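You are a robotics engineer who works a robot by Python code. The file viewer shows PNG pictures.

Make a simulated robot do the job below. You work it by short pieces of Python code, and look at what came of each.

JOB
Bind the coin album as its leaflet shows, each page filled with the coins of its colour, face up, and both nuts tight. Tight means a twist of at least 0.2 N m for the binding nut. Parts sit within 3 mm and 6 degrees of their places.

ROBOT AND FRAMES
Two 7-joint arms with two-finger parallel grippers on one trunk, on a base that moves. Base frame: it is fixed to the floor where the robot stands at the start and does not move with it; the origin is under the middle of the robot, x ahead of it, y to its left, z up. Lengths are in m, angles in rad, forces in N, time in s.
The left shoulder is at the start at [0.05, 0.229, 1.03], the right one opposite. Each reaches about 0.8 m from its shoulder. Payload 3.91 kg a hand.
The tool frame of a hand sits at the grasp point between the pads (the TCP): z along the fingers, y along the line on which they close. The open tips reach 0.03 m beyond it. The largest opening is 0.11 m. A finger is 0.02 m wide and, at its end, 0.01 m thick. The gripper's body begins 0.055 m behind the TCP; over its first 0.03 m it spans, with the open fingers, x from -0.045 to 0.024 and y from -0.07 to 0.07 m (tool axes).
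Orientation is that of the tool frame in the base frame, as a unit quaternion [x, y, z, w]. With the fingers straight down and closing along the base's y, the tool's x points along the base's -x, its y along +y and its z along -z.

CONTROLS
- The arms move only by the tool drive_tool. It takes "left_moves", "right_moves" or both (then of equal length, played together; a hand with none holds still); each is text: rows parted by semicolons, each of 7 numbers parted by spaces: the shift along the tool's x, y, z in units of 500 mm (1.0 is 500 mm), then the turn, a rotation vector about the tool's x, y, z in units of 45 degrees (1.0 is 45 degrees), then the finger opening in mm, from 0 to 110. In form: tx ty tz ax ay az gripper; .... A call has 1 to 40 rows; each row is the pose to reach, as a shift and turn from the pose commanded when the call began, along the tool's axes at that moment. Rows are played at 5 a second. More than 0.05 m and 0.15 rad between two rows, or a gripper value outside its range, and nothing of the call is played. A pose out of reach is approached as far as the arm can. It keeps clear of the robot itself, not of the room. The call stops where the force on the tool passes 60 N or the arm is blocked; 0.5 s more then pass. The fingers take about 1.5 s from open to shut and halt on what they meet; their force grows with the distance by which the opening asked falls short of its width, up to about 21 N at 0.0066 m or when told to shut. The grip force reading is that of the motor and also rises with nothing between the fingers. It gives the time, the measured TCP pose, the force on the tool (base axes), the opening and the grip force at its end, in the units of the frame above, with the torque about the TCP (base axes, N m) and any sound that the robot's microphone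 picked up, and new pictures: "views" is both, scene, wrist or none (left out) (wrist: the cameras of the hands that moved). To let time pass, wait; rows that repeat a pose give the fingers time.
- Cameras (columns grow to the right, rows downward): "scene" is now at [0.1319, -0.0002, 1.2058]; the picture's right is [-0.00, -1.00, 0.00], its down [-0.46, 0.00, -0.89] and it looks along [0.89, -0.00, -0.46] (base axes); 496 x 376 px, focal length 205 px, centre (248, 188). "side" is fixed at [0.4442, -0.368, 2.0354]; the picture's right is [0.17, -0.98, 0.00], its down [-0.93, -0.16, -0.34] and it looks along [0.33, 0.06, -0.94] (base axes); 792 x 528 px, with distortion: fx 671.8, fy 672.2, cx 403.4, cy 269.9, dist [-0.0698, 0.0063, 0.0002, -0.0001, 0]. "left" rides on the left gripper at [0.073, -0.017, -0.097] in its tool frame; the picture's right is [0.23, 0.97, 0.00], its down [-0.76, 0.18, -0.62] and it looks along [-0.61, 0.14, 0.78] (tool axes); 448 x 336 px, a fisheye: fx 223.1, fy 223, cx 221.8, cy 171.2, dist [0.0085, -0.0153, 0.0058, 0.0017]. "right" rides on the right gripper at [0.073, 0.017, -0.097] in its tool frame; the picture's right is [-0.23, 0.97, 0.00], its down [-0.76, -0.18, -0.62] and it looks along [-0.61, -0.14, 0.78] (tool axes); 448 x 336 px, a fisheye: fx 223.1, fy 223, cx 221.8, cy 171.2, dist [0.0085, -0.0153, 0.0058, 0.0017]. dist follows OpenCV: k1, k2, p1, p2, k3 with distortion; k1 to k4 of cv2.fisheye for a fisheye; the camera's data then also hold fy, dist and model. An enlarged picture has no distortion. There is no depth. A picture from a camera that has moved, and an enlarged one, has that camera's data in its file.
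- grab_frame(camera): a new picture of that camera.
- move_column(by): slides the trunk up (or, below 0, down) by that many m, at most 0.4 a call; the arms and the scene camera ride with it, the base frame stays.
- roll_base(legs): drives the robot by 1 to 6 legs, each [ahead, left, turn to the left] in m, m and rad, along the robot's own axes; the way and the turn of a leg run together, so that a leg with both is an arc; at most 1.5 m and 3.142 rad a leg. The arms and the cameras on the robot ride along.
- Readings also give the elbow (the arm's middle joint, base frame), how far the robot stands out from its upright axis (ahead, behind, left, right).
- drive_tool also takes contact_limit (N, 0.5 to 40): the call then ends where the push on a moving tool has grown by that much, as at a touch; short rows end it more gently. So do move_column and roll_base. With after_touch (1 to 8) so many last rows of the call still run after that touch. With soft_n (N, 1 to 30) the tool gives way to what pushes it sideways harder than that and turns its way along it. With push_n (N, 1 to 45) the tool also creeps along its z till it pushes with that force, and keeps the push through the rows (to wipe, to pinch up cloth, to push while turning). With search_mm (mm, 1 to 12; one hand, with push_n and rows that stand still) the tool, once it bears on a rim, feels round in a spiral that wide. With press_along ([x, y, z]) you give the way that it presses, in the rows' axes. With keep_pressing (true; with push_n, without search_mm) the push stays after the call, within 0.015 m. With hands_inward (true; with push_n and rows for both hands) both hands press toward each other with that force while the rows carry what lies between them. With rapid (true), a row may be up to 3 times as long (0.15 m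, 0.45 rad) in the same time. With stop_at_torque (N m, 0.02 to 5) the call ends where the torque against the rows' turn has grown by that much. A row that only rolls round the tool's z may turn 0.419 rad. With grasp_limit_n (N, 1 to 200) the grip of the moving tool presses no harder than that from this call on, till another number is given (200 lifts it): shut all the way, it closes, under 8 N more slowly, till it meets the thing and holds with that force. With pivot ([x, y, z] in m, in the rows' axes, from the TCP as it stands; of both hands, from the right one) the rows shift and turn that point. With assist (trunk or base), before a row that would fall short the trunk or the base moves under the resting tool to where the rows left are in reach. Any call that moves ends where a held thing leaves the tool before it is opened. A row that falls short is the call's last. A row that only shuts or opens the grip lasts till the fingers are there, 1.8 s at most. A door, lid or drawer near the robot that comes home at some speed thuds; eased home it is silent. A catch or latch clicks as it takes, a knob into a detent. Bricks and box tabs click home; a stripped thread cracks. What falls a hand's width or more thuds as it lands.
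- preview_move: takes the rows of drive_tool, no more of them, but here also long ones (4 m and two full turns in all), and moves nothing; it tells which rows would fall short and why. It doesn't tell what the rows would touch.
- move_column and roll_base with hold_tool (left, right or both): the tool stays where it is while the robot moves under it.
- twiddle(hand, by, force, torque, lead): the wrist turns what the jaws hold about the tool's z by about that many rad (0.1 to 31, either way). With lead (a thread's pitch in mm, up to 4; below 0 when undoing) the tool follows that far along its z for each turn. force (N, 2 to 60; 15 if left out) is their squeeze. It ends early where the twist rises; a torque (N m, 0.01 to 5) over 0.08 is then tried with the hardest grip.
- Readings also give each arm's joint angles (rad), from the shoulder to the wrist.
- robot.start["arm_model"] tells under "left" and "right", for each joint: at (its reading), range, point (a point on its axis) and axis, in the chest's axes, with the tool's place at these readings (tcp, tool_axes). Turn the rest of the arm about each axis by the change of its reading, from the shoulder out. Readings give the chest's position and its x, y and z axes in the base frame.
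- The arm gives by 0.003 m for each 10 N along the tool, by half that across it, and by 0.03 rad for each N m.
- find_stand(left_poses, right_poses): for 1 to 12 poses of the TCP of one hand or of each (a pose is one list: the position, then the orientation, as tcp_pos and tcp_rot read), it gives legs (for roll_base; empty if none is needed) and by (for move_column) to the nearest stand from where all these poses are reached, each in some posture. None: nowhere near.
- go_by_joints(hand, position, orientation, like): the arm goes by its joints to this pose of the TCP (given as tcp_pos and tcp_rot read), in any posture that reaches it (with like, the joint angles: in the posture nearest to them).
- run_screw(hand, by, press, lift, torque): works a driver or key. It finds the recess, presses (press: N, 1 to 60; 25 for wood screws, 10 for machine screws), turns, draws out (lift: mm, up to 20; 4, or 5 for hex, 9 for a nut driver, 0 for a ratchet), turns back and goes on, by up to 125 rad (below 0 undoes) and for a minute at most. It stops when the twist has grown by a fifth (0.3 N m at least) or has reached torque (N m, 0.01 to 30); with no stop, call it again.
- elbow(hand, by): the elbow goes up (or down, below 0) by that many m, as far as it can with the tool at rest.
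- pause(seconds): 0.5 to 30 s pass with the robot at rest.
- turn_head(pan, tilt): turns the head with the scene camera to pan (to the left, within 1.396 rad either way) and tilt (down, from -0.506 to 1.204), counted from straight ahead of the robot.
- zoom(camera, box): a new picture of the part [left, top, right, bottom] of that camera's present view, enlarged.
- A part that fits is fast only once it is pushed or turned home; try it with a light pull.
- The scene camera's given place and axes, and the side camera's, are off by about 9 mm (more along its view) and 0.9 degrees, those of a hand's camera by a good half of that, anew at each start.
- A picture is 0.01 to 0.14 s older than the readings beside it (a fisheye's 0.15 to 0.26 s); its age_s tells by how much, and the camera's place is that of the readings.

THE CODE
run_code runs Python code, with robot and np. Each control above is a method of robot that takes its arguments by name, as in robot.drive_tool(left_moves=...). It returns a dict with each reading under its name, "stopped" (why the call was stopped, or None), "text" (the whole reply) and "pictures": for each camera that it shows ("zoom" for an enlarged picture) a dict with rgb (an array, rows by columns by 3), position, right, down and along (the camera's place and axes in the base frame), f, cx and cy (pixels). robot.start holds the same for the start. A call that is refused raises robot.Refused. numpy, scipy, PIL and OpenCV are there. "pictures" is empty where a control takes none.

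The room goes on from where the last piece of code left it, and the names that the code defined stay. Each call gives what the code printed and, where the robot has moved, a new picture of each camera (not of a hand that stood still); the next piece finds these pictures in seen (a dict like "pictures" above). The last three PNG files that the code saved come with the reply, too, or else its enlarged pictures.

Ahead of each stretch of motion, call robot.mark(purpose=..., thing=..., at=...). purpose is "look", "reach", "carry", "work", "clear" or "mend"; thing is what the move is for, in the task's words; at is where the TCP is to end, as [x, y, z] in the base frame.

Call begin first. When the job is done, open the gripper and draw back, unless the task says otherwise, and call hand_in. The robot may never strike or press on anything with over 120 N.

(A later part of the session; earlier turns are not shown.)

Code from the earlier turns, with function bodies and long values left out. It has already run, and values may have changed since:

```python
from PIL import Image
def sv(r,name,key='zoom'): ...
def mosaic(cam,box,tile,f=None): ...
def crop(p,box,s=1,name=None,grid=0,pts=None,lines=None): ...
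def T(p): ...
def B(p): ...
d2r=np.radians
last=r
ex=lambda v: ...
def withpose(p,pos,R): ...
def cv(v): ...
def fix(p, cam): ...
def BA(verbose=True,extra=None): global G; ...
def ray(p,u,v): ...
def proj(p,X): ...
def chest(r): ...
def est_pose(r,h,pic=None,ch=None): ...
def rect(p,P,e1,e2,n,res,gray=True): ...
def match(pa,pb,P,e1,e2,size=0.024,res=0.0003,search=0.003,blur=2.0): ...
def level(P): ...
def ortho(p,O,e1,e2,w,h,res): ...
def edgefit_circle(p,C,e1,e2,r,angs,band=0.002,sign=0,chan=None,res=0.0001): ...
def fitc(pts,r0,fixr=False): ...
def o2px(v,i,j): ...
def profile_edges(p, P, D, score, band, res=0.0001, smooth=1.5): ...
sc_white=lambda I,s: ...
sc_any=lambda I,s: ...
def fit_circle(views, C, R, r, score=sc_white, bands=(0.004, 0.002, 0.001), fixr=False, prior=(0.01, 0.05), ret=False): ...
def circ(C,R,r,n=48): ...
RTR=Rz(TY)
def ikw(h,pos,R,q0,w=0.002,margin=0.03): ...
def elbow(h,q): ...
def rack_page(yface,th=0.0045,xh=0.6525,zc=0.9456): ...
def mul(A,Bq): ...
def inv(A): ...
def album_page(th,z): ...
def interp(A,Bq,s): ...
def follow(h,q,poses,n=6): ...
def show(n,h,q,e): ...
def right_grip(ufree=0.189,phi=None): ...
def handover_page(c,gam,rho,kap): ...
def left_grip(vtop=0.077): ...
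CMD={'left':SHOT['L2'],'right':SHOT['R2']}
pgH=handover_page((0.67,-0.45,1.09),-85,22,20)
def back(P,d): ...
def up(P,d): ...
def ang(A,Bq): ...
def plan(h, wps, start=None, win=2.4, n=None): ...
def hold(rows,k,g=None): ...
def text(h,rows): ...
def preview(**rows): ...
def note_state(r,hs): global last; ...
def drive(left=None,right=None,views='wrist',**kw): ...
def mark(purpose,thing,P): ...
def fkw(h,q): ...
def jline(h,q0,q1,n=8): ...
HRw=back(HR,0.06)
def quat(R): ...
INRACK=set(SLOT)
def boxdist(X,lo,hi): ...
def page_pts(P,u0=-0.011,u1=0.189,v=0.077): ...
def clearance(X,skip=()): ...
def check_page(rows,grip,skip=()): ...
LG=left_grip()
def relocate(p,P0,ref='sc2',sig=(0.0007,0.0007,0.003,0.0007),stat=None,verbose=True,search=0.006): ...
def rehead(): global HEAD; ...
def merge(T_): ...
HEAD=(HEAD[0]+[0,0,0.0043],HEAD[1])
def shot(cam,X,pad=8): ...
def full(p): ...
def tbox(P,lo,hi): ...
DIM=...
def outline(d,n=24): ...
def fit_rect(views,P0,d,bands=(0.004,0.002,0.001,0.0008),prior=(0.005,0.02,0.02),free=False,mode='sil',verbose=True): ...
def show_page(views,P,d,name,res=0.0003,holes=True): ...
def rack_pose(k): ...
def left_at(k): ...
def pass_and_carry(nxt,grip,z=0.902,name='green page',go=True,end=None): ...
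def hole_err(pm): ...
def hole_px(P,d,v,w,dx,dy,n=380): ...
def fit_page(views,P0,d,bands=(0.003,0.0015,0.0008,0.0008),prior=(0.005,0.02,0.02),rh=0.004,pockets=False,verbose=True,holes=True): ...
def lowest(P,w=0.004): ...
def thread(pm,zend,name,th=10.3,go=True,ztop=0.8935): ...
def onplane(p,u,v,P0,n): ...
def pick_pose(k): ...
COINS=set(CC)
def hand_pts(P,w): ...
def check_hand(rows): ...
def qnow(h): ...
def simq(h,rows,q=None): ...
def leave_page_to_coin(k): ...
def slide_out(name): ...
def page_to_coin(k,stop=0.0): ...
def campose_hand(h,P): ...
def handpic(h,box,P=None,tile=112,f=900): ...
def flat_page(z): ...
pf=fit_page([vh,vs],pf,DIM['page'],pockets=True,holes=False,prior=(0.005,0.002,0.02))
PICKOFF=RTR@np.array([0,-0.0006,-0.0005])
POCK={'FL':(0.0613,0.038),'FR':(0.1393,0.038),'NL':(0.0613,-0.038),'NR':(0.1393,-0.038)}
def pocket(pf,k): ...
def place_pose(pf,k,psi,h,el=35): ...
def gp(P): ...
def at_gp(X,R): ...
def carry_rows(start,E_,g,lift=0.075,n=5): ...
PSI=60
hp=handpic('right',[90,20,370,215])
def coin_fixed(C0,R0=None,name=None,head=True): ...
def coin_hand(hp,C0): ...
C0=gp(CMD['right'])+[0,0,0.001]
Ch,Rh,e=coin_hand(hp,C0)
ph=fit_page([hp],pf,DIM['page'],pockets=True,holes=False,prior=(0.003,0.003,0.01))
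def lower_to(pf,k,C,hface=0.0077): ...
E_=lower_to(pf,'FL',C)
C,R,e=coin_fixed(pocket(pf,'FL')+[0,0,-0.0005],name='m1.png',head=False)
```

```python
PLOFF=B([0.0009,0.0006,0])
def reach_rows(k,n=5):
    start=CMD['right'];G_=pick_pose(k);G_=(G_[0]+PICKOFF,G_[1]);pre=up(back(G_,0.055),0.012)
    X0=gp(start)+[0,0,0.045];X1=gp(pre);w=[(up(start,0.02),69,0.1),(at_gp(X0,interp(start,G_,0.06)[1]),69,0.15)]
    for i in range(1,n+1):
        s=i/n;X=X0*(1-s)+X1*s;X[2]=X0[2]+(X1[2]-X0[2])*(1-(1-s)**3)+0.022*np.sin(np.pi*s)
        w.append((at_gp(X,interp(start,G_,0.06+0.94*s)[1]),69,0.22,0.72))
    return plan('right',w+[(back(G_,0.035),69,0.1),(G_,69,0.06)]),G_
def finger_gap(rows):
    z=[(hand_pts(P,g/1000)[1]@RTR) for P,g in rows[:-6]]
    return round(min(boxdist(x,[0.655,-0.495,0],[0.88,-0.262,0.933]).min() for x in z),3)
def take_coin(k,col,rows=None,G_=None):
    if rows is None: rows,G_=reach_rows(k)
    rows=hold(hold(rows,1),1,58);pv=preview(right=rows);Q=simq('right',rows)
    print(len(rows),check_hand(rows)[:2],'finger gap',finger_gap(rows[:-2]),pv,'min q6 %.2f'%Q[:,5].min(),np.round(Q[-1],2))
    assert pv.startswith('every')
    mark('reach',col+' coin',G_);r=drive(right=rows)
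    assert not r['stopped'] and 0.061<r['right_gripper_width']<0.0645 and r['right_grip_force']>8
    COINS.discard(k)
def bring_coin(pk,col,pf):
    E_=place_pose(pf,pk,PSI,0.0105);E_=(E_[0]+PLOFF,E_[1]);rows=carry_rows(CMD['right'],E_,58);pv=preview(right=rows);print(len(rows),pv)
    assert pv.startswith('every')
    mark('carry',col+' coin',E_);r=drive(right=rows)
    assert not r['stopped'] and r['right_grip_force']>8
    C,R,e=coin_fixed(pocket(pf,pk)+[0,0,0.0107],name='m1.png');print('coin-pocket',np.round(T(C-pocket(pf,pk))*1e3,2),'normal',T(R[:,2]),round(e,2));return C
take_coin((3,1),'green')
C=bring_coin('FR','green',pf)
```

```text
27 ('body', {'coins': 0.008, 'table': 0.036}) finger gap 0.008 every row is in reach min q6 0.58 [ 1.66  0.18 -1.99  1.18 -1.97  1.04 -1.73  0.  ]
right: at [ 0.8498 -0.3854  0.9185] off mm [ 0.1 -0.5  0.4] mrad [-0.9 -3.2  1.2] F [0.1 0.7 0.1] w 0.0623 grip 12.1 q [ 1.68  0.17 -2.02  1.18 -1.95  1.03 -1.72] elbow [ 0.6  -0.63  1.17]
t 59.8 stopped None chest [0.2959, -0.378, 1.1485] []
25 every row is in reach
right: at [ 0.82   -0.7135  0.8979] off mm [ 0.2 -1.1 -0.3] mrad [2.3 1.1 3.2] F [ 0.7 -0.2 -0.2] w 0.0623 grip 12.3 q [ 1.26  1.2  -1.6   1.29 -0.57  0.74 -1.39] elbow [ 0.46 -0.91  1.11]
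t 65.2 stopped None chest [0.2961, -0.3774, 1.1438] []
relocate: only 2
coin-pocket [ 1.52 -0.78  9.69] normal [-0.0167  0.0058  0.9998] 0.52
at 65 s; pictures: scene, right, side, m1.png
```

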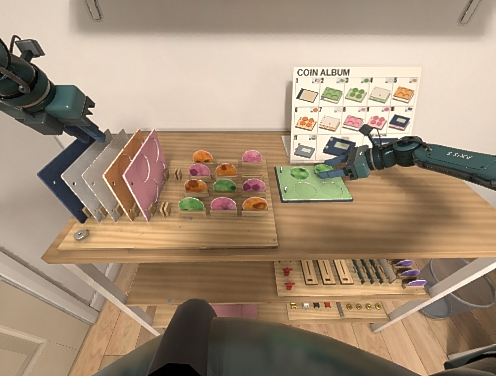

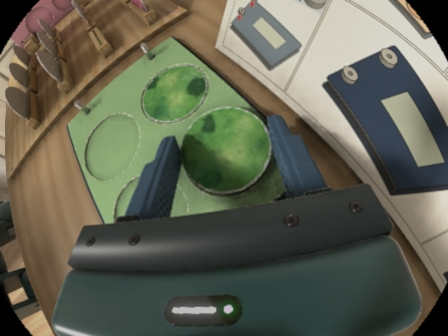

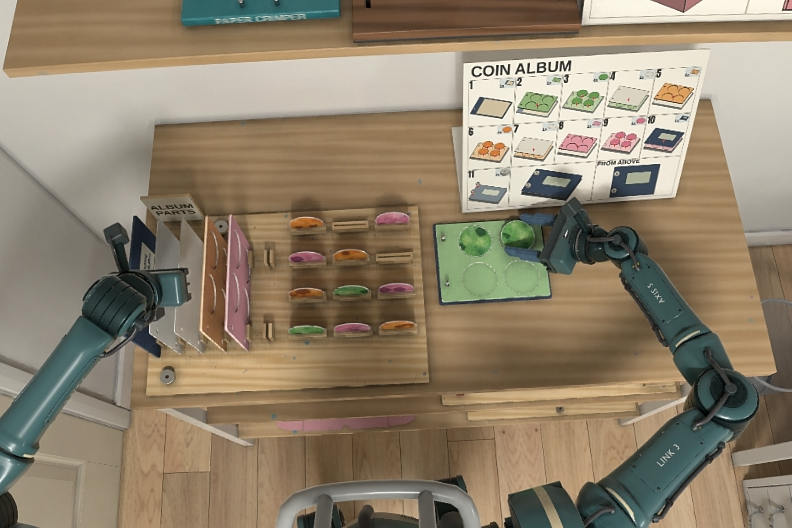

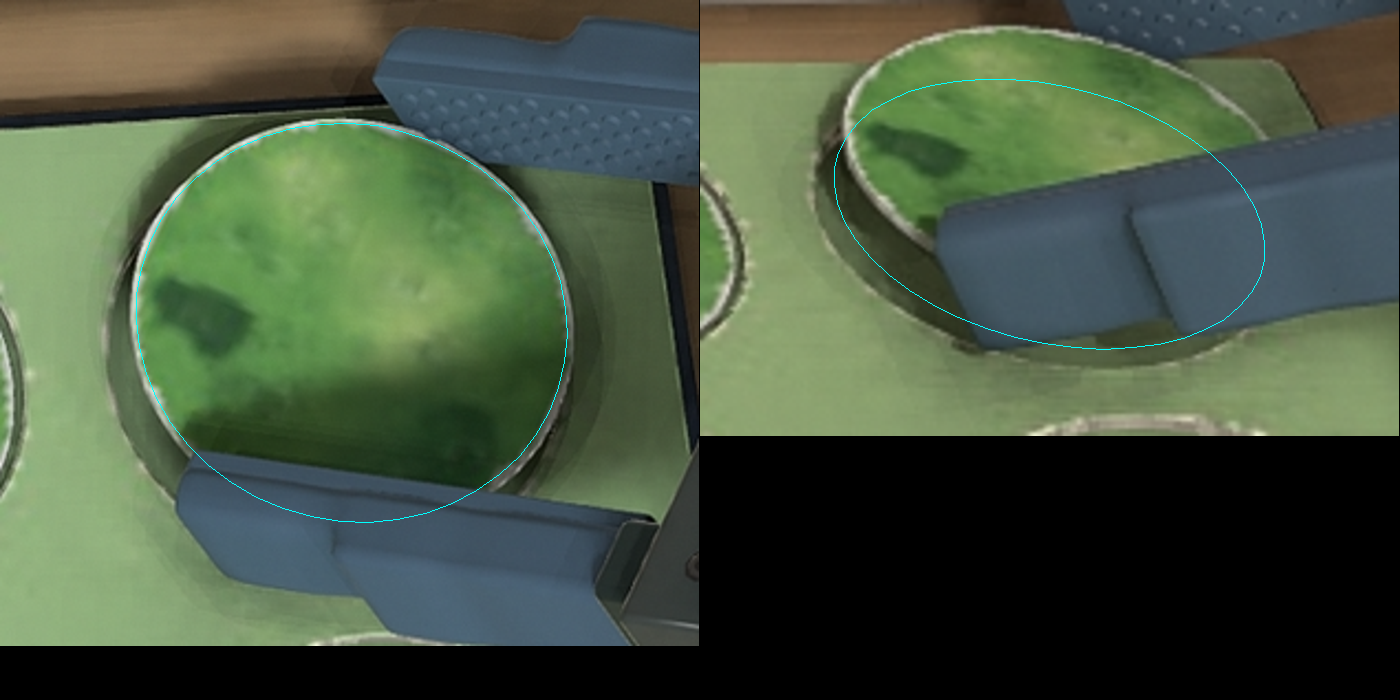

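```python
HEADZ=1.1519
def rehead():
    global HEAD,HEADZ
    cz=last['chest position'][2];P0=(HEAD[0]+[0,0,cz-HEADZ],HEAD[1])
    m1=mosaic('scene',[292,80,400,165],(110,84));m2=mosaic('scene',[150,190,345,250],(110,84))
    P=relocate(merge([m1,m2]),P0,search=0.007);assert P is not P0
    HEAD,HEADZ=P,cz
def measure_coin(pk,pf,h):
    C,R,e=coin_fixed(pocket(pf,pk)+[0,0,h],name='m1.png');print('coin-pocket',np.round(T(C-pocket(pf,pk))*1e3,2),'normal',T(R[:,2]),round(e,2));return C
C=measure_coin('FR',pf,0.0107)
```

```text
relocate 35 shift mm [ 0.07  0.   -0.7 ] mrad [-0.11 -0.12  0.08] px 0.02
coin-pocket [ 1.15 -0.68 10.84] normal [-0.     -0.0071  1.    ] 0.34
at 65 s; pictures: m1.png
```

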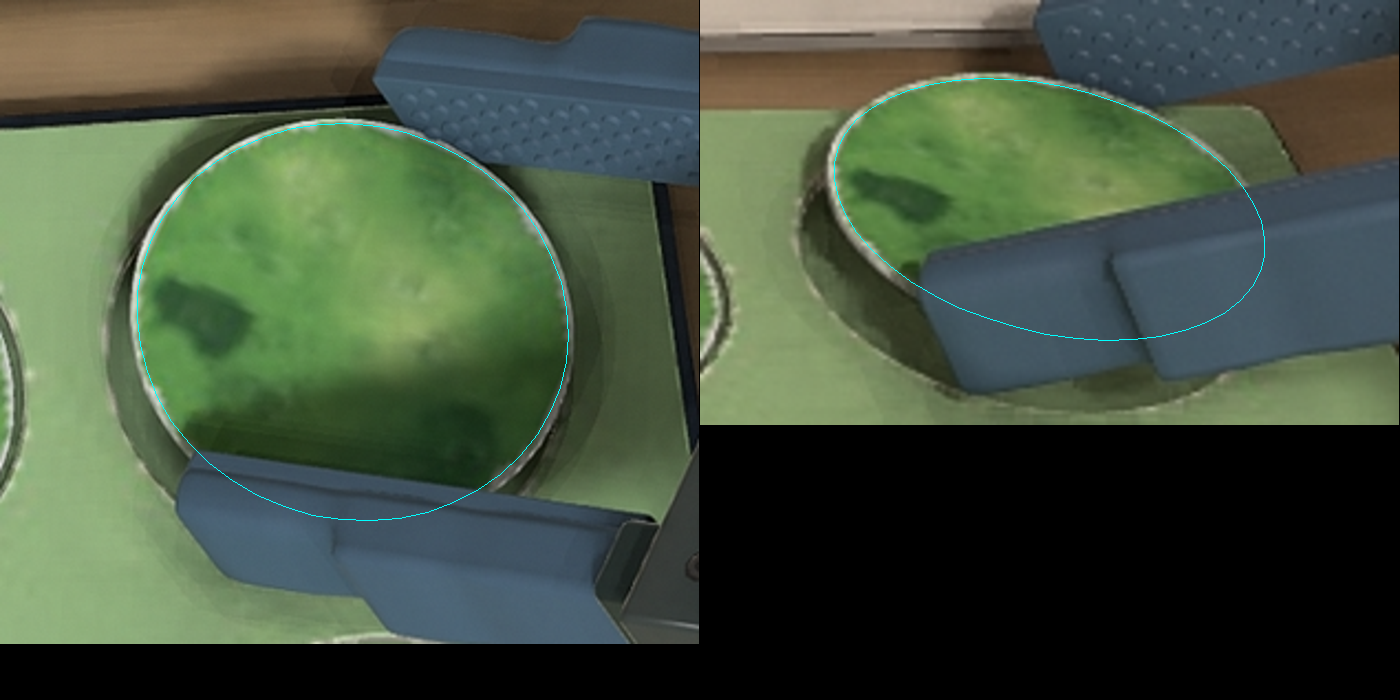

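```python
def set_coin(pk,col,pf,C,gain=0.9):
    d=pocket(pf,pk)+[0,0,0.0077]-C;d[:2]*=gain;E_=(CMD['right'][0]+d,CMD['right'][1])
    mark('carry',col+' coin',E_);r=drive(right=[(E_,58),(E_,58)],views='none')
    C2,R,e=coin_fixed(pocket(pf,pk)+[0,0,0.0077]);off=C2-pocket(pf,pk);print('before release',np.round(T(off)*1e3,2),round(e,2))
    if np.linalg.norm(off[:2])>0.00085: print('NOT RELEASED');return C2
    let_go(col)
def let_go(col):
    mark('clear',col+' coin',CMD['right']);r=drive(right=[(CMD['right'],69)])
    sv(robot.zoom(camera='right',box=[170,95,290,215]),'m2.png')
set_coin('FR','green',pf,C)
```

```text
right: at [ 0.8186 -0.7124  0.8942] off mm [-0.2 -0.6 -0.9] mrad [1.2 0.2 4.1] F [-0.6 -0.9 -0.2] w 0.0623 grip 12.3 q [ 1.25  1.2  -1.59  1.29 -0.57  0.73 -1.39] elbow [ 0.46 -0.91  1.1 ]
t 65.9 stopped None chest [0.296, -0.3774, 1.1438] []
relocate 35 shift mm [-0.11 -0.03  0.2 ] mrad [ 0.1   0.09 -0.  ] px 0.02
before release [-0.01  0.16  7.48] 0.23
right: at [ 0.8188 -0.7129  0.8943] off mm [ 0.1 -1.2 -0.8] mrad [1.3 0.1 3.4] F [ 0.5 -0.4  0. ] w 0.0693 grip 0.1 q [ 1.25  1.2  -1.59  1.29 -0.57  0.73 -1.39] elbow [ 0.46 -0.91  1.1 ]
t 66.5 stopped None chest [0.296, -0.3775, 1.1438] []
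at 67 s; pictures: scene, right, side, m2.png
```

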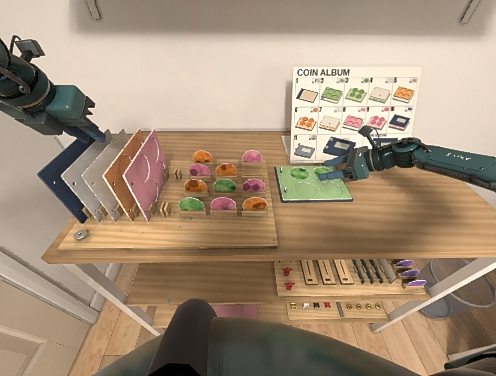

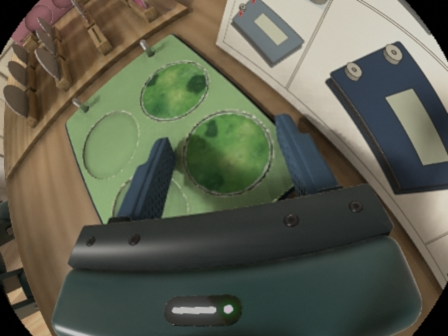

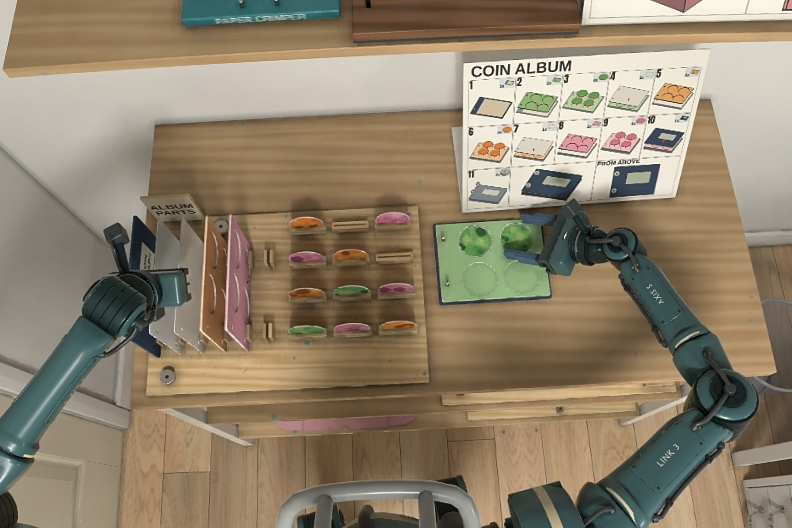

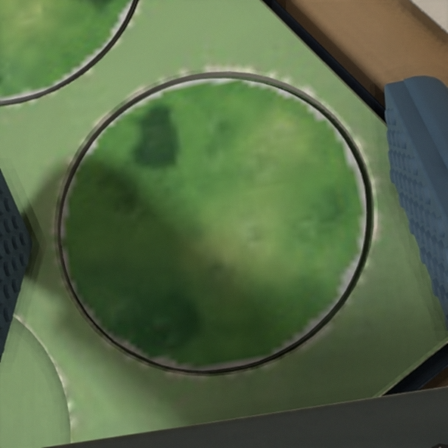

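```python
PLOFF=B([0.0004,0.0009,0])
take_coin((1,1),'green')
C=bring_coin('NL','green',pf)
if np.linalg.norm((C-pocket(pf,'NL'))[:2])<0.003: set_coin('NL','green',pf,C)
```

```text
27 ('body', {'coins': 0.017, 'table': 0.036}) finger gap 0.008 every row is in reach min q6 0.73 [ 1.76  0.25 -2.03  1.76 -2.1   1.25 -1.27  0.  ]
right: at [ 0.714  -0.3849  0.9185] off mm [ 0.4 -1.   0.3] mrad [-3.4  2.3  0.6] F [ 0.5 -0.3  0.2] w 0.0626 grip 11.6 q [ 1.77  0.26 -2.02  1.76 -2.09  1.26 -1.28] elbow [ 0.6  -0.66  1.2 ]
t 72.8 stopped None chest [0.296, -0.3775, 1.1441] []
25 every row is in reach
right: at [ 0.7431 -0.6338  0.8989] off mm [0.1 0.5 0.5] mrad [-1.6  1.  -0.6] F [ 0.1  0.5 -0.7] w 0.0626 grip 12.0 q [ 1.24  1.33 -1.62  1.78 -0.92  0.43 -0.99] elbow [ 0.43 -0.93  1.11]
t 78.1 stopped None chest [0.296, -0.3774, 1.1434] []
relocate 39 shift mm [ 0.04 -0.06 -0.1 ] mrad [ 0.02 -0.05  0.02] px 0.02
coin-pocket [-0.16  0.79 11.68] normal [0.0103 0.016  0.9998] 0.35
right: at [ 0.7438 -0.6339  0.8951] off mm [0.6 1.1 0.8] mrad [-3.2 -0.4 -0.4] F [-0.2 -0.4 -0.3] w 0.0626 grip 12.1 q [ 1.23  1.32 -1.61  1.77 -0.91  0.43 -1.01] elbow [ 0.43 -0.93  1.11]
t 78.6 stopped None chest [0.2961, -0.3775, 1.1434] []
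relocate 39 shift mm [-0.01 -0.01 -0.02] mrad [ 0.04 -0.04  0.  ] px 0.02
before release [ 0.82 -0.57  7.54] 0.44
NOT RELEASED
at 79 s; pictures: scene, right, side, m1.png
```

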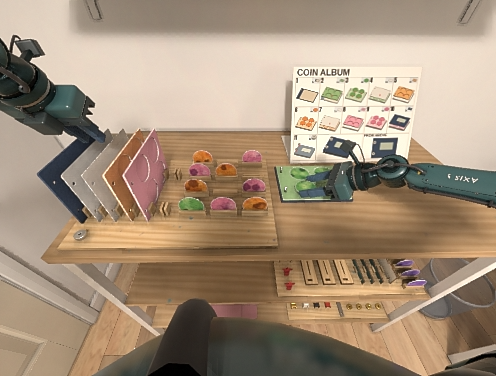

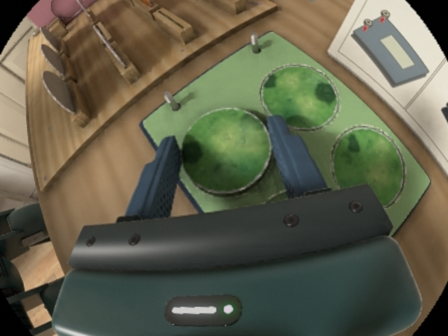

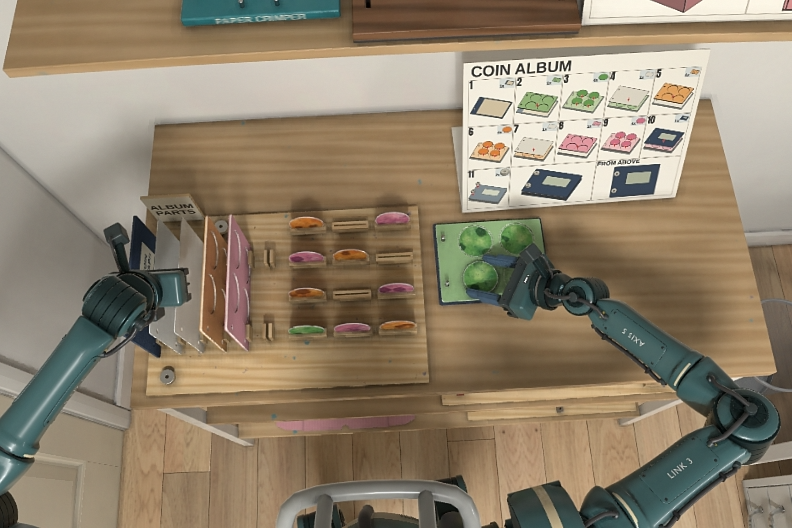

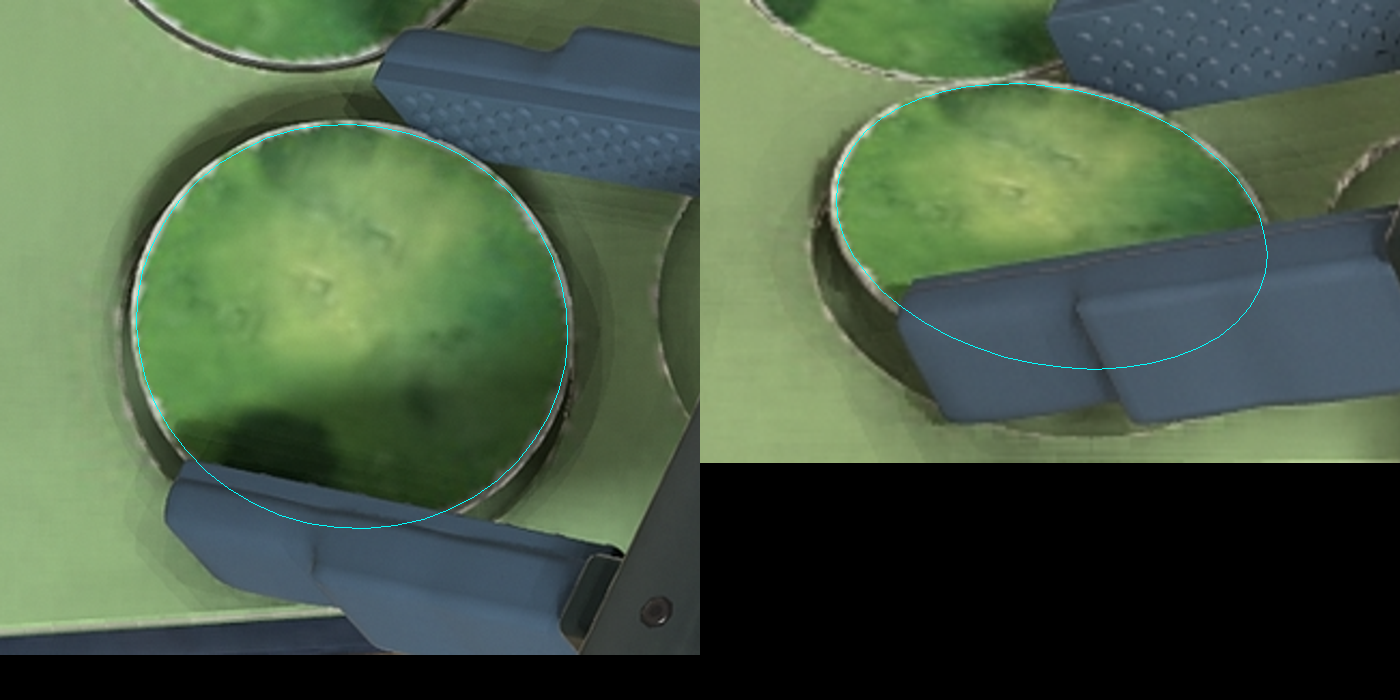

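```python
C=measure_coin('NL',pf,0.0077)
sv(robot.zoom(camera='right',box=[170,95,290,215]),'m2.png');
```

```text
relocate 39 shift mm [-0.02 -0.01 -0.02] mrad [ 0.01 -0.03  0.01] px 0.02
coin-pocket [ 0.82 -0.58  7.51] normal [0.0062 0.0121 0.9999] 0.42
at 79 s; pictures: m1.png, m2.png
```

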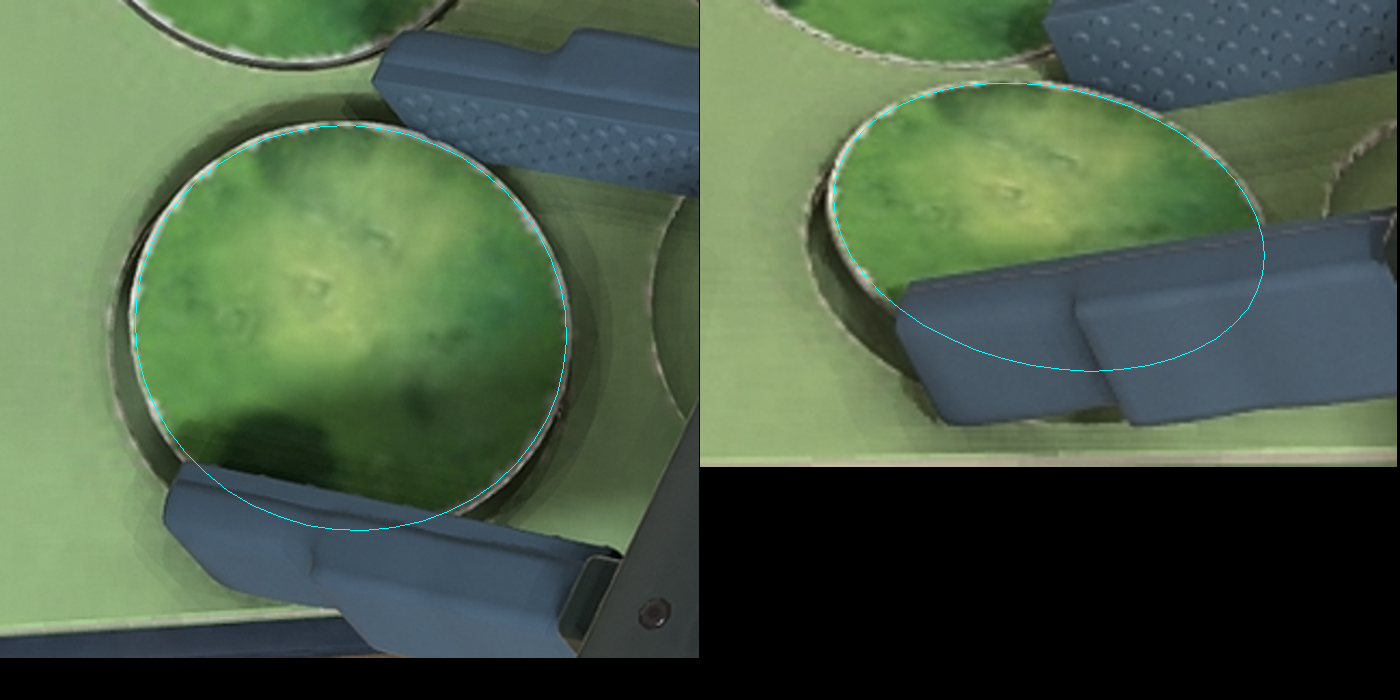

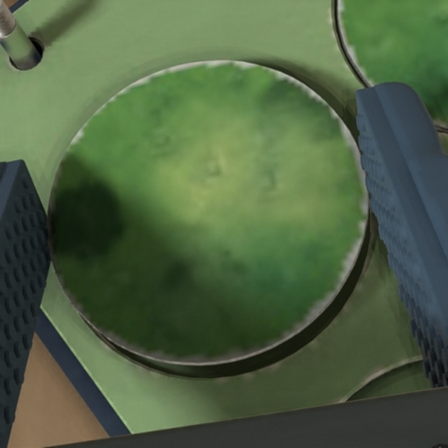

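```python
set_coin('NL','green',pf,C,gain=0.7)
```

```text
right: at [ 0.7427 -0.6349  0.8964] off mm [ 0.1 -0.3  1.8] mrad [-2.4  0.8 -1. ] F [-0.8 -0.2  0.1] w 0.0626 grip 12.8 q [ 1.23  1.32 -1.61  1.78 -0.91  0.43 -1.  ] elbow [ 0.43 -0.93  1.11]
t 79.1 stopped None chest [0.296, -0.3775, 1.1434] []
relocate 39 shift mm [-0.01  0.02  0.05] mrad [-0.03  0.05 -0.  ] px 0.02
before release [-0.15 -0.22  8.74] 0.34
right: at [ 0.7425 -0.635   0.8962] off mm [-0.1 -0.4  1.7] mrad [-2.   1.4 -0.1] F [-0.8 -0.4  0.6] w 0.0692 grip 0.0 q [ 1.23  1.32 -1.61  1.78 -0.91  0.43 -1.01] elbow [ 0.43 -0.93  1.11]
t 79.7 stopped None chest [0.296, -0.3774, 1.1434] []
at 80 s; pictures: scene, right, side, m2.png
```

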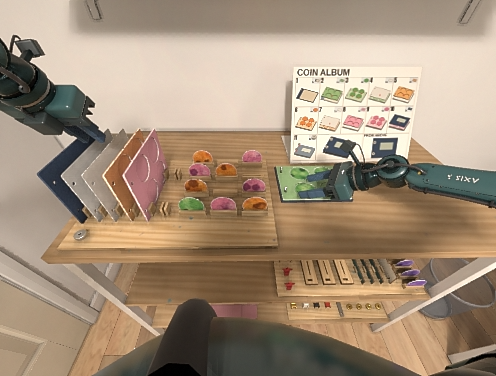

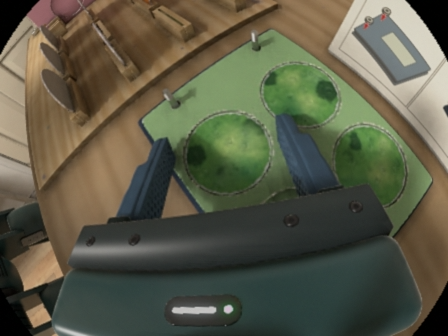

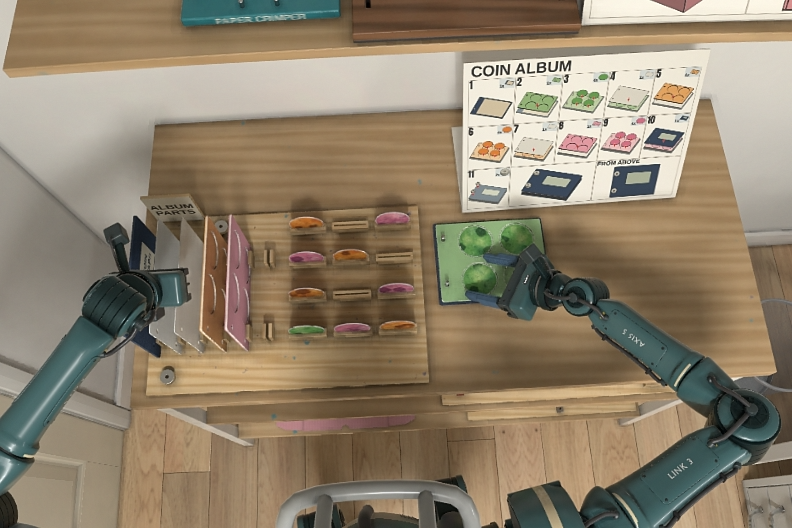

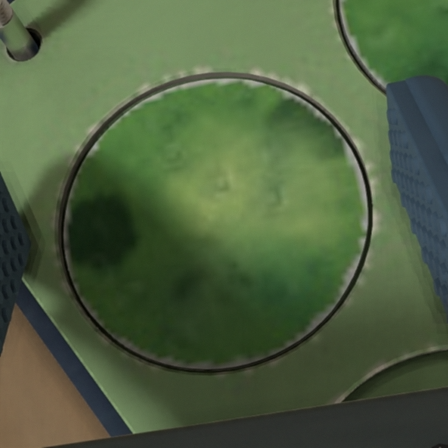

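```python
def bring_coin(pk,col,pf):
    E_=place_pose(pf,pk,PSI,0.0075);E_=(E_[0]+PLOFF,E_[1]);rows=carry_rows(CMD['right'],E_,58);pv=preview(right=rows);print(len(rows),check_hand(rows)[:2],pv)
    assert pv.startswith('every')
    mark('carry',col+' coin',E_);r=drive(right=rows)
    assert not r['stopped'] and r['right_grip_force']>8
    return measure_coin(pk,pf,0.0082)
def finish_coin(pk,col,pf,C):
    off=C-pocket(pf,pk)
    if np.linalg.norm(off[:2])<=0.00085 and off[2]<0.0105: let_go(col)
    elif np.linalg.norm(off[:2])<0.003:
        d=-0.7*off;d[2]=min(0,0.0082-off[2]);E_=(CMD['right'][0]+d,CMD['right'][1])
        mark('carry',col+' coin',E_);drive(right=[(E_,58)],views='none')
        C2=measure_coin(pk,pf,0.0082)
        if np.linalg.norm((C2-pocket(pf,pk))[:2])<=0.0009: let_go(col)
        else: print('NOT RELEASED');return C2
    else: print('NOT RELEASED')
PLOFF=B([0.0004,0.0006,0])
take_coin((0,0),'green')
C=bring_coin('NR','green',pf)
C2=finish_coin('NR','green',pf,C)
```

```text
27 ('body', {'pink': 0.05, 'coins': 0.048, 'table': 0.035}) finger gap 0.012 every row is in reach min q6 0.42 [ 1.75 -0.02 -1.99  1.69 -2.03  1.36 -1.11  0.  ]
right: at [ 0.6456 -0.3038  0.9181] off mm [-0.5 -0.5 -0.1] mrad [ 0.1 -1.  -3. ] F [ 0.1  0.2 -0.2] w 0.0622 grip 12.3 q [ 1.8  -0.03 -2.01  1.7  -1.99  1.34 -1.1 ] elbow [ 0.58 -0.57  1.21]
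t 86.0 stopped None chest [0.295, -0.377, 1.142] []
25 ('body', {'pink': 0.05, 'coins': 0.051, 'table': 0.031}) every row is in reach
right: at [ 0.7439 -0.7132  0.895 ] off mm [ 0.6 -0.6 -0.3] mrad [-2.3 -0.4 -4. ] F [-1.1  0.9 -0.1] w 0.0622 grip 12.4 q [ 1.24  1.43 -1.64  1.64 -0.6   0.59 -1.37] elbow [ 0.4  -0.94  1.12]
t 91.3 stopped None chest [0.2967, -0.3772, 1.1436] []
relocate 39 shift mm [0.03 0.   0.2 ] mrad [-0.01 -0.12 -0.03] px 0.02
coin-pocket [ 0.6  -0.56  6.94] normal [-0.008   0.0017  1.    ] 0.38
right: at [ 0.7447 -0.7124  0.8953] off mm [ 1.4  0.2 -0. ] mrad [-2.3  0.7 -3.1] F [-0.  -0.5 -1.1] w 0.0698 grip 0.1 q [ 1.24  1.43 -1.64  1.64 -0.6   0.58 -1.36] elbow [ 0.4  -0.94  1.12]
t 92.1 stopped None chest [0.2966, -0.3772, 1.1436] []
at 92 s; pictures: scene, right, side, m1.png, m2.png
```

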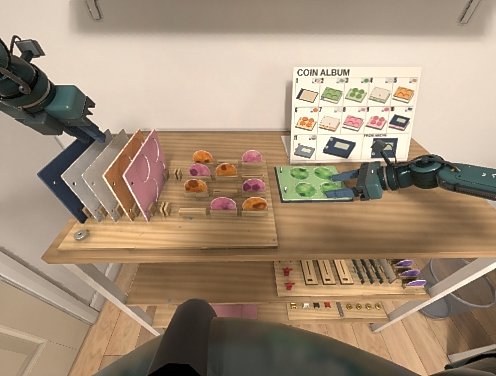

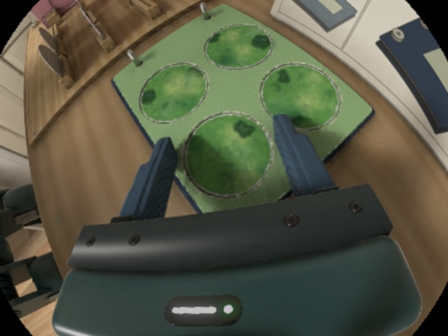

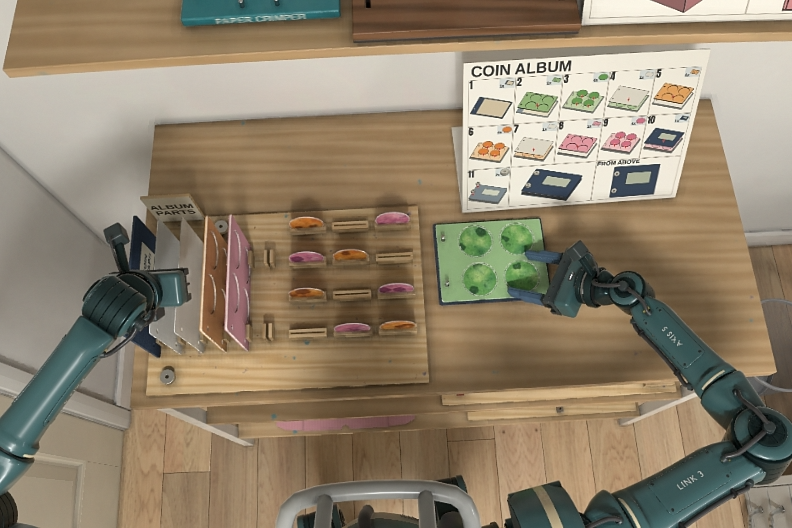

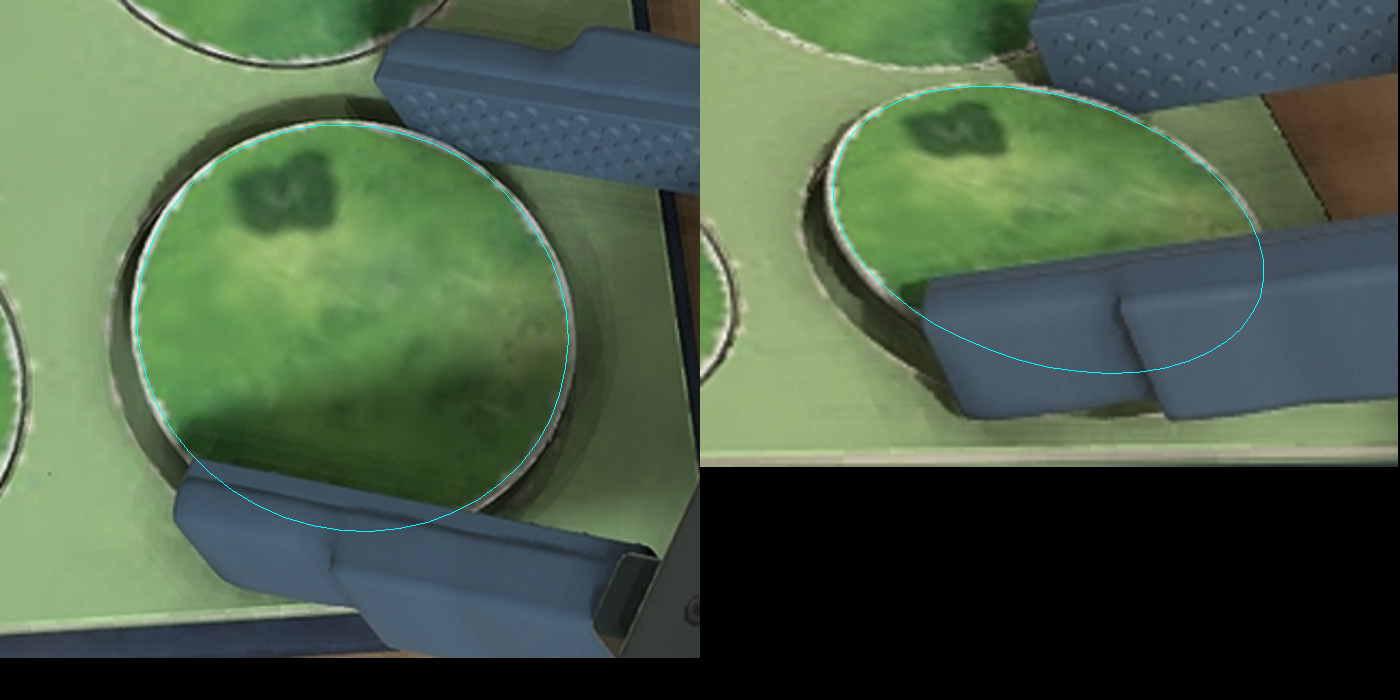

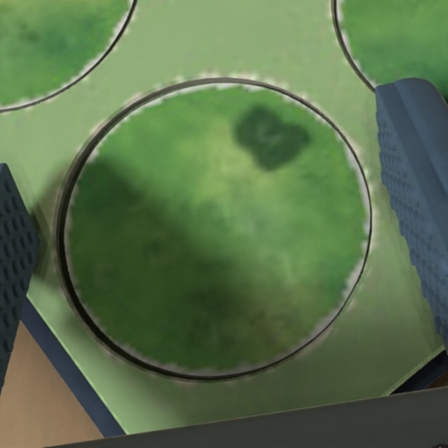

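```python
def right_to_wait(from_page=False):
    A=CMD['right']
    if from_page:
        u0=album_page(0,0.9)[1][:,0];w=[((A[0]+0.012*u0+[0,0,0.045],A[1]),60,0.15)]
    else: w=[(up(A,0.03),69,0.12)]
    return plan('right',w+[(HRw,26,0.2,0.6)])
def left_take(k,name,from_page=False):
    G_=left_at(k);rl=plan('left',[(G_,24,0.07)]);rr=right_to_wait(from_page)
    rl=hold(rl,1)+[(G_,g) for g in(14,6,0)]
    n=max(len(rl),len(rr));pv=preview(left=hold(rl,n-len(rl)),right=hold(rr,n-len(rr)));print(len(rl),len(rr),pv,check_hand(rr));assert pv.startswith('every')
    mark('reach',name,G_);return drive(left=rl,right=rr)
r=left_take('s2','sheet')
sv(robot.zoom(camera='left',box=[142,70,302,230]),'m1.png')
rehead();X=page_pts(pf);vs,vh=shot('side',X),shot('scene',X)
show_page([vh,vs],pf,DIM['page'],'m2.png')
```

```text
12 11 every row is in reach ('body', {'table': 0.037}, 'fingers', {'table': 0.016})
left: at [ 0.7418 -0.1126  1.0266] off mm [-0.3 -0.2  0.4] mrad [-5.3 -0.1 -0.2] F [ 0.1 -0.5  0.1] w 0.0004 grip 21.0 q [ 1.85  0.8  -1.83  1.62 -1.7   1.08  0.7 ] elbow [0.39 0.04 1.21]
right: at [ 0.693  -0.6152  1.1146] off mm [-0.3 -0.7  0.2] mrad [ 1.1 -0.8  3.8] F [-0.4  0.4  0.4] w 0.0262 grip 0.2 q [ 1.34  1.33 -1.43  1.64  0.03  1.16 -1.34] elbow [ 0.43 -0.92  1.13]
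t 95.3 stopped None chest [0.2951, -0.3769, 1.1509] []
relocate 24 shift mm [-0.    0.01 -0.83] mrad [ 0.13  0.12 -0.07] px 0.03
at 95 s; pictures: scene, right, left, side, m1.png, m2.png
```

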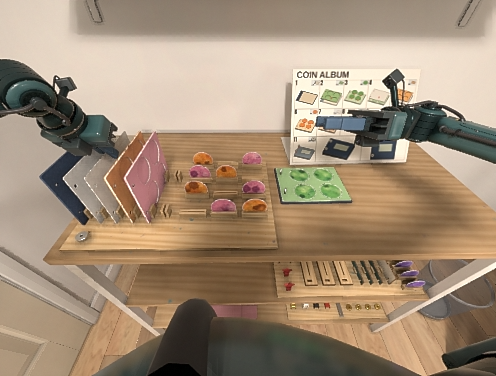

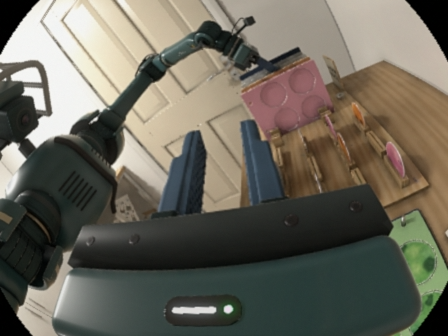

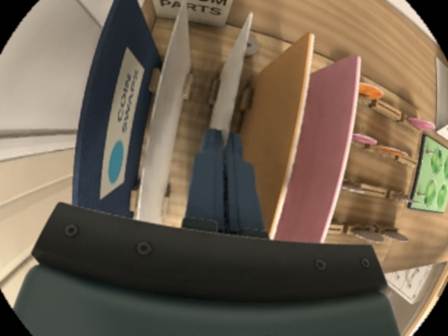

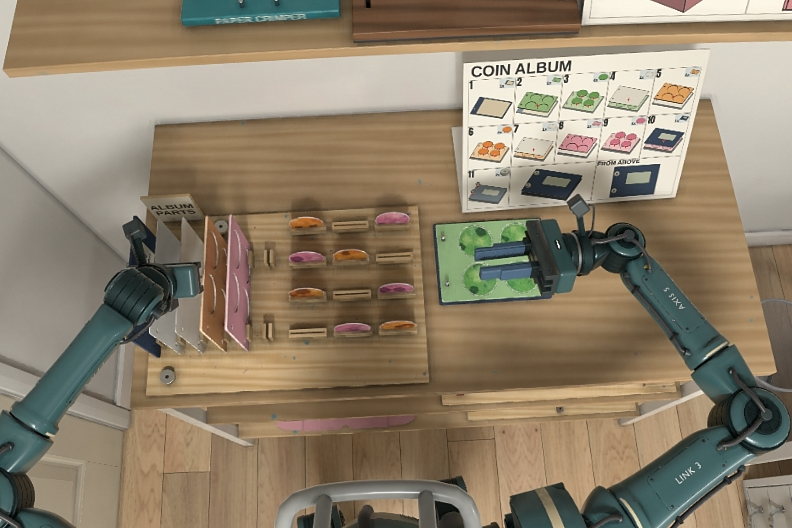

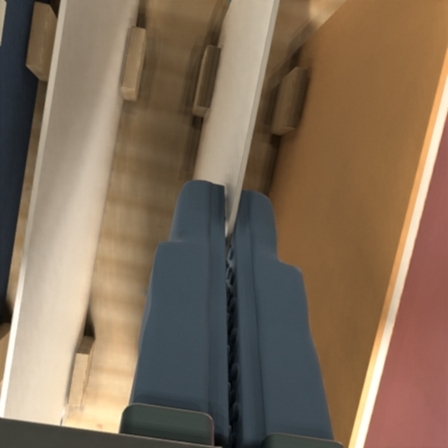

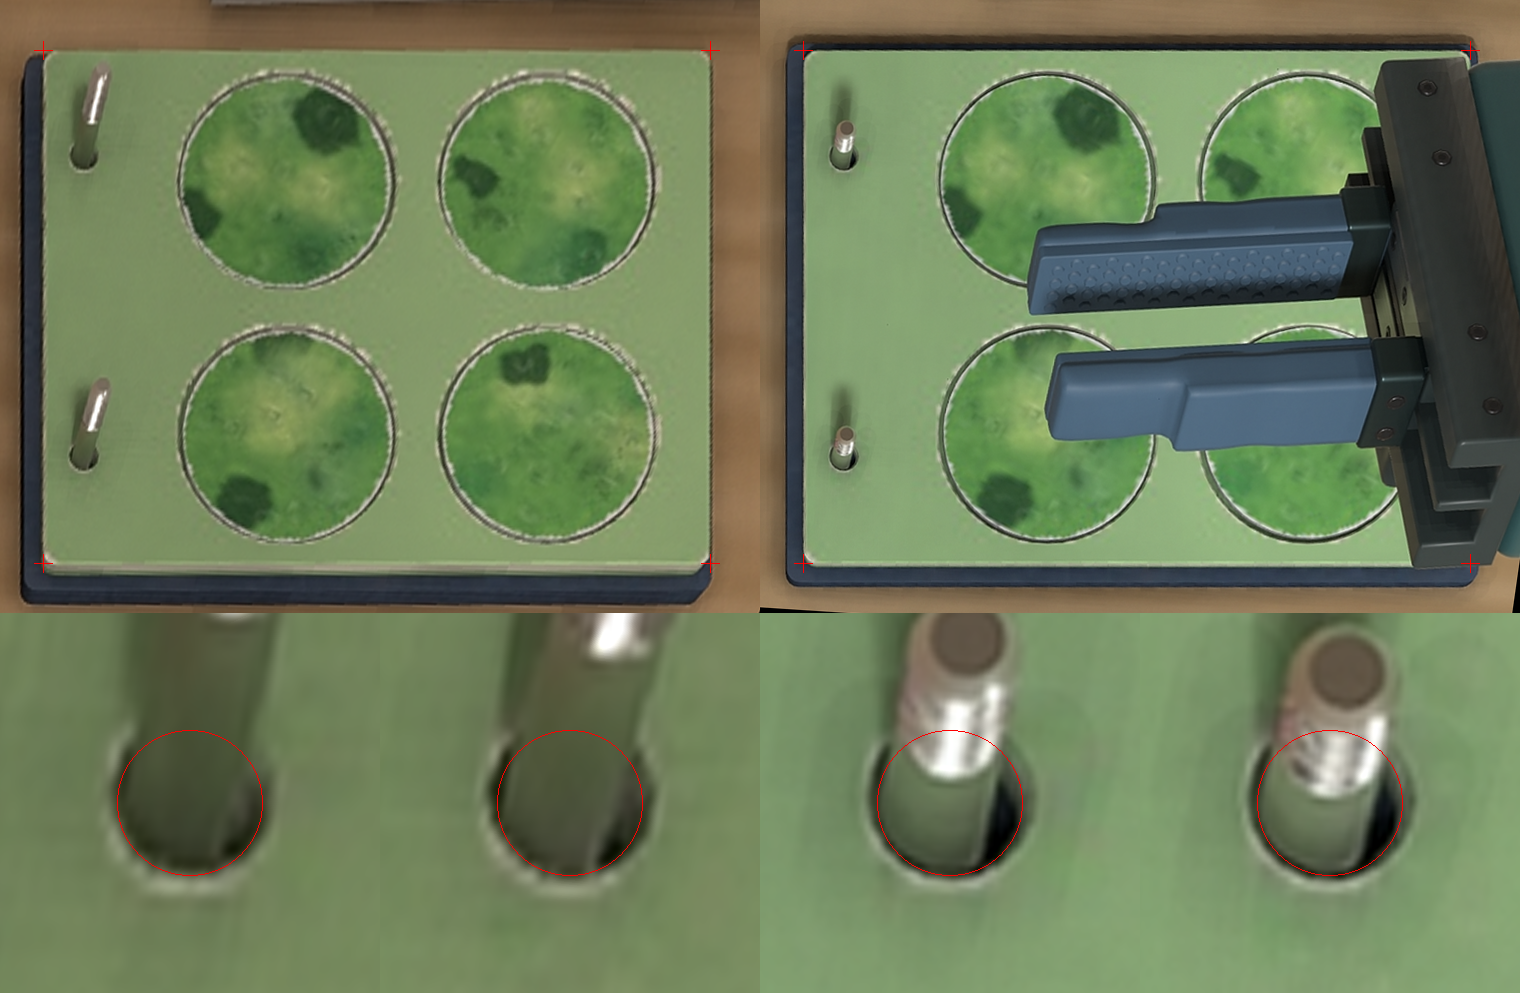

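```python
def left_carry(k,name,lift,d,grip):
    A=CMD['left'];H_=mul(pgH,grip);U1=up(A,lift)
    U2=(U1[0]+(H_[0]-U1[0])*np.array([0.3,0.3,0])+[0,0,0.012],interp(U1,H_,0.2)[1])
    U3=(U1[0]+(H_[0]-U1[0])*np.array([0.75,0.75,0.3])+[0,0,0.008],interp(U1,H_,0.65)[1])
    rows=plan('left',[(up(A,0.045),0,0.1),(U1,0,0.17),(U2,0,0.2,0.6),(U3,0,0.2,0.6),(H_,0,0.2,0.6)]);rows=[(P,0) for P,g in rows]
    ck={}
    for P,g in rows:
        for kk,v in clearance(page_pts(mul(P,inv(grip)),d['u0'],d['u1'],d['v']),[k]).items(): ck[kk]=min(ck.get(kk,9),round(float(v),3))
    pv=preview(left=rows);print(len(rows),ck,pv);assert pv.startswith('every') and min(v for kk,v in ck.items() if kk!='table')>0.014
    mark('carry',name,H_);r=drive(left=rows);INRACK.discard(k)
    pc=mul(CMD['left'],inv(grip));X=page_pts(pc);rehead();vs,vh=shot('side',X),shot('scene',X)
    pm=fit_page([vh,vs],pc,d,prior=(0.005,0.01,0.03));show_page([vh,vs],pm,d,'m1.png');return pc,pm
pc,pm=left_carry('s2','sheet',0.18,DIM['sheet'],LG)
```

```text
21 {'pink': 0.034, 'orange': 0.026, 's1': 0.038, 'cover': 0.076, 'coins': 0.06, 'leaflet': 1.0, 'table': 0.015} every row is in reach
left: at [ 0.6934 -0.4198  1.1606] off mm [ 0.8 -1.9  1. ] mrad [ 0.7  1.6 -1.2] F [-0.4  0.3 -0.9] w 0.0004 grip 20.9 q [ 1.62  0.24 -1.24  1.17 -0.87  1.35 -0.52] elbow [ 0.5  -0.09  1.17]
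t 100.0 stopped None chest [0.2961, -0.3779, 1.151] []
relocate 19 shift mm [-0.04  0.04  0.42] mrad [-0.01 -0.03  0.08] px 0.03
fit px 0.17 inl 0.74 shift(page axes) mm [ 0.57 -0.15 -0.14] mrad [-2.5  4.   0. ]
at 100 s; pictures: scene, left, side, m1.png
```

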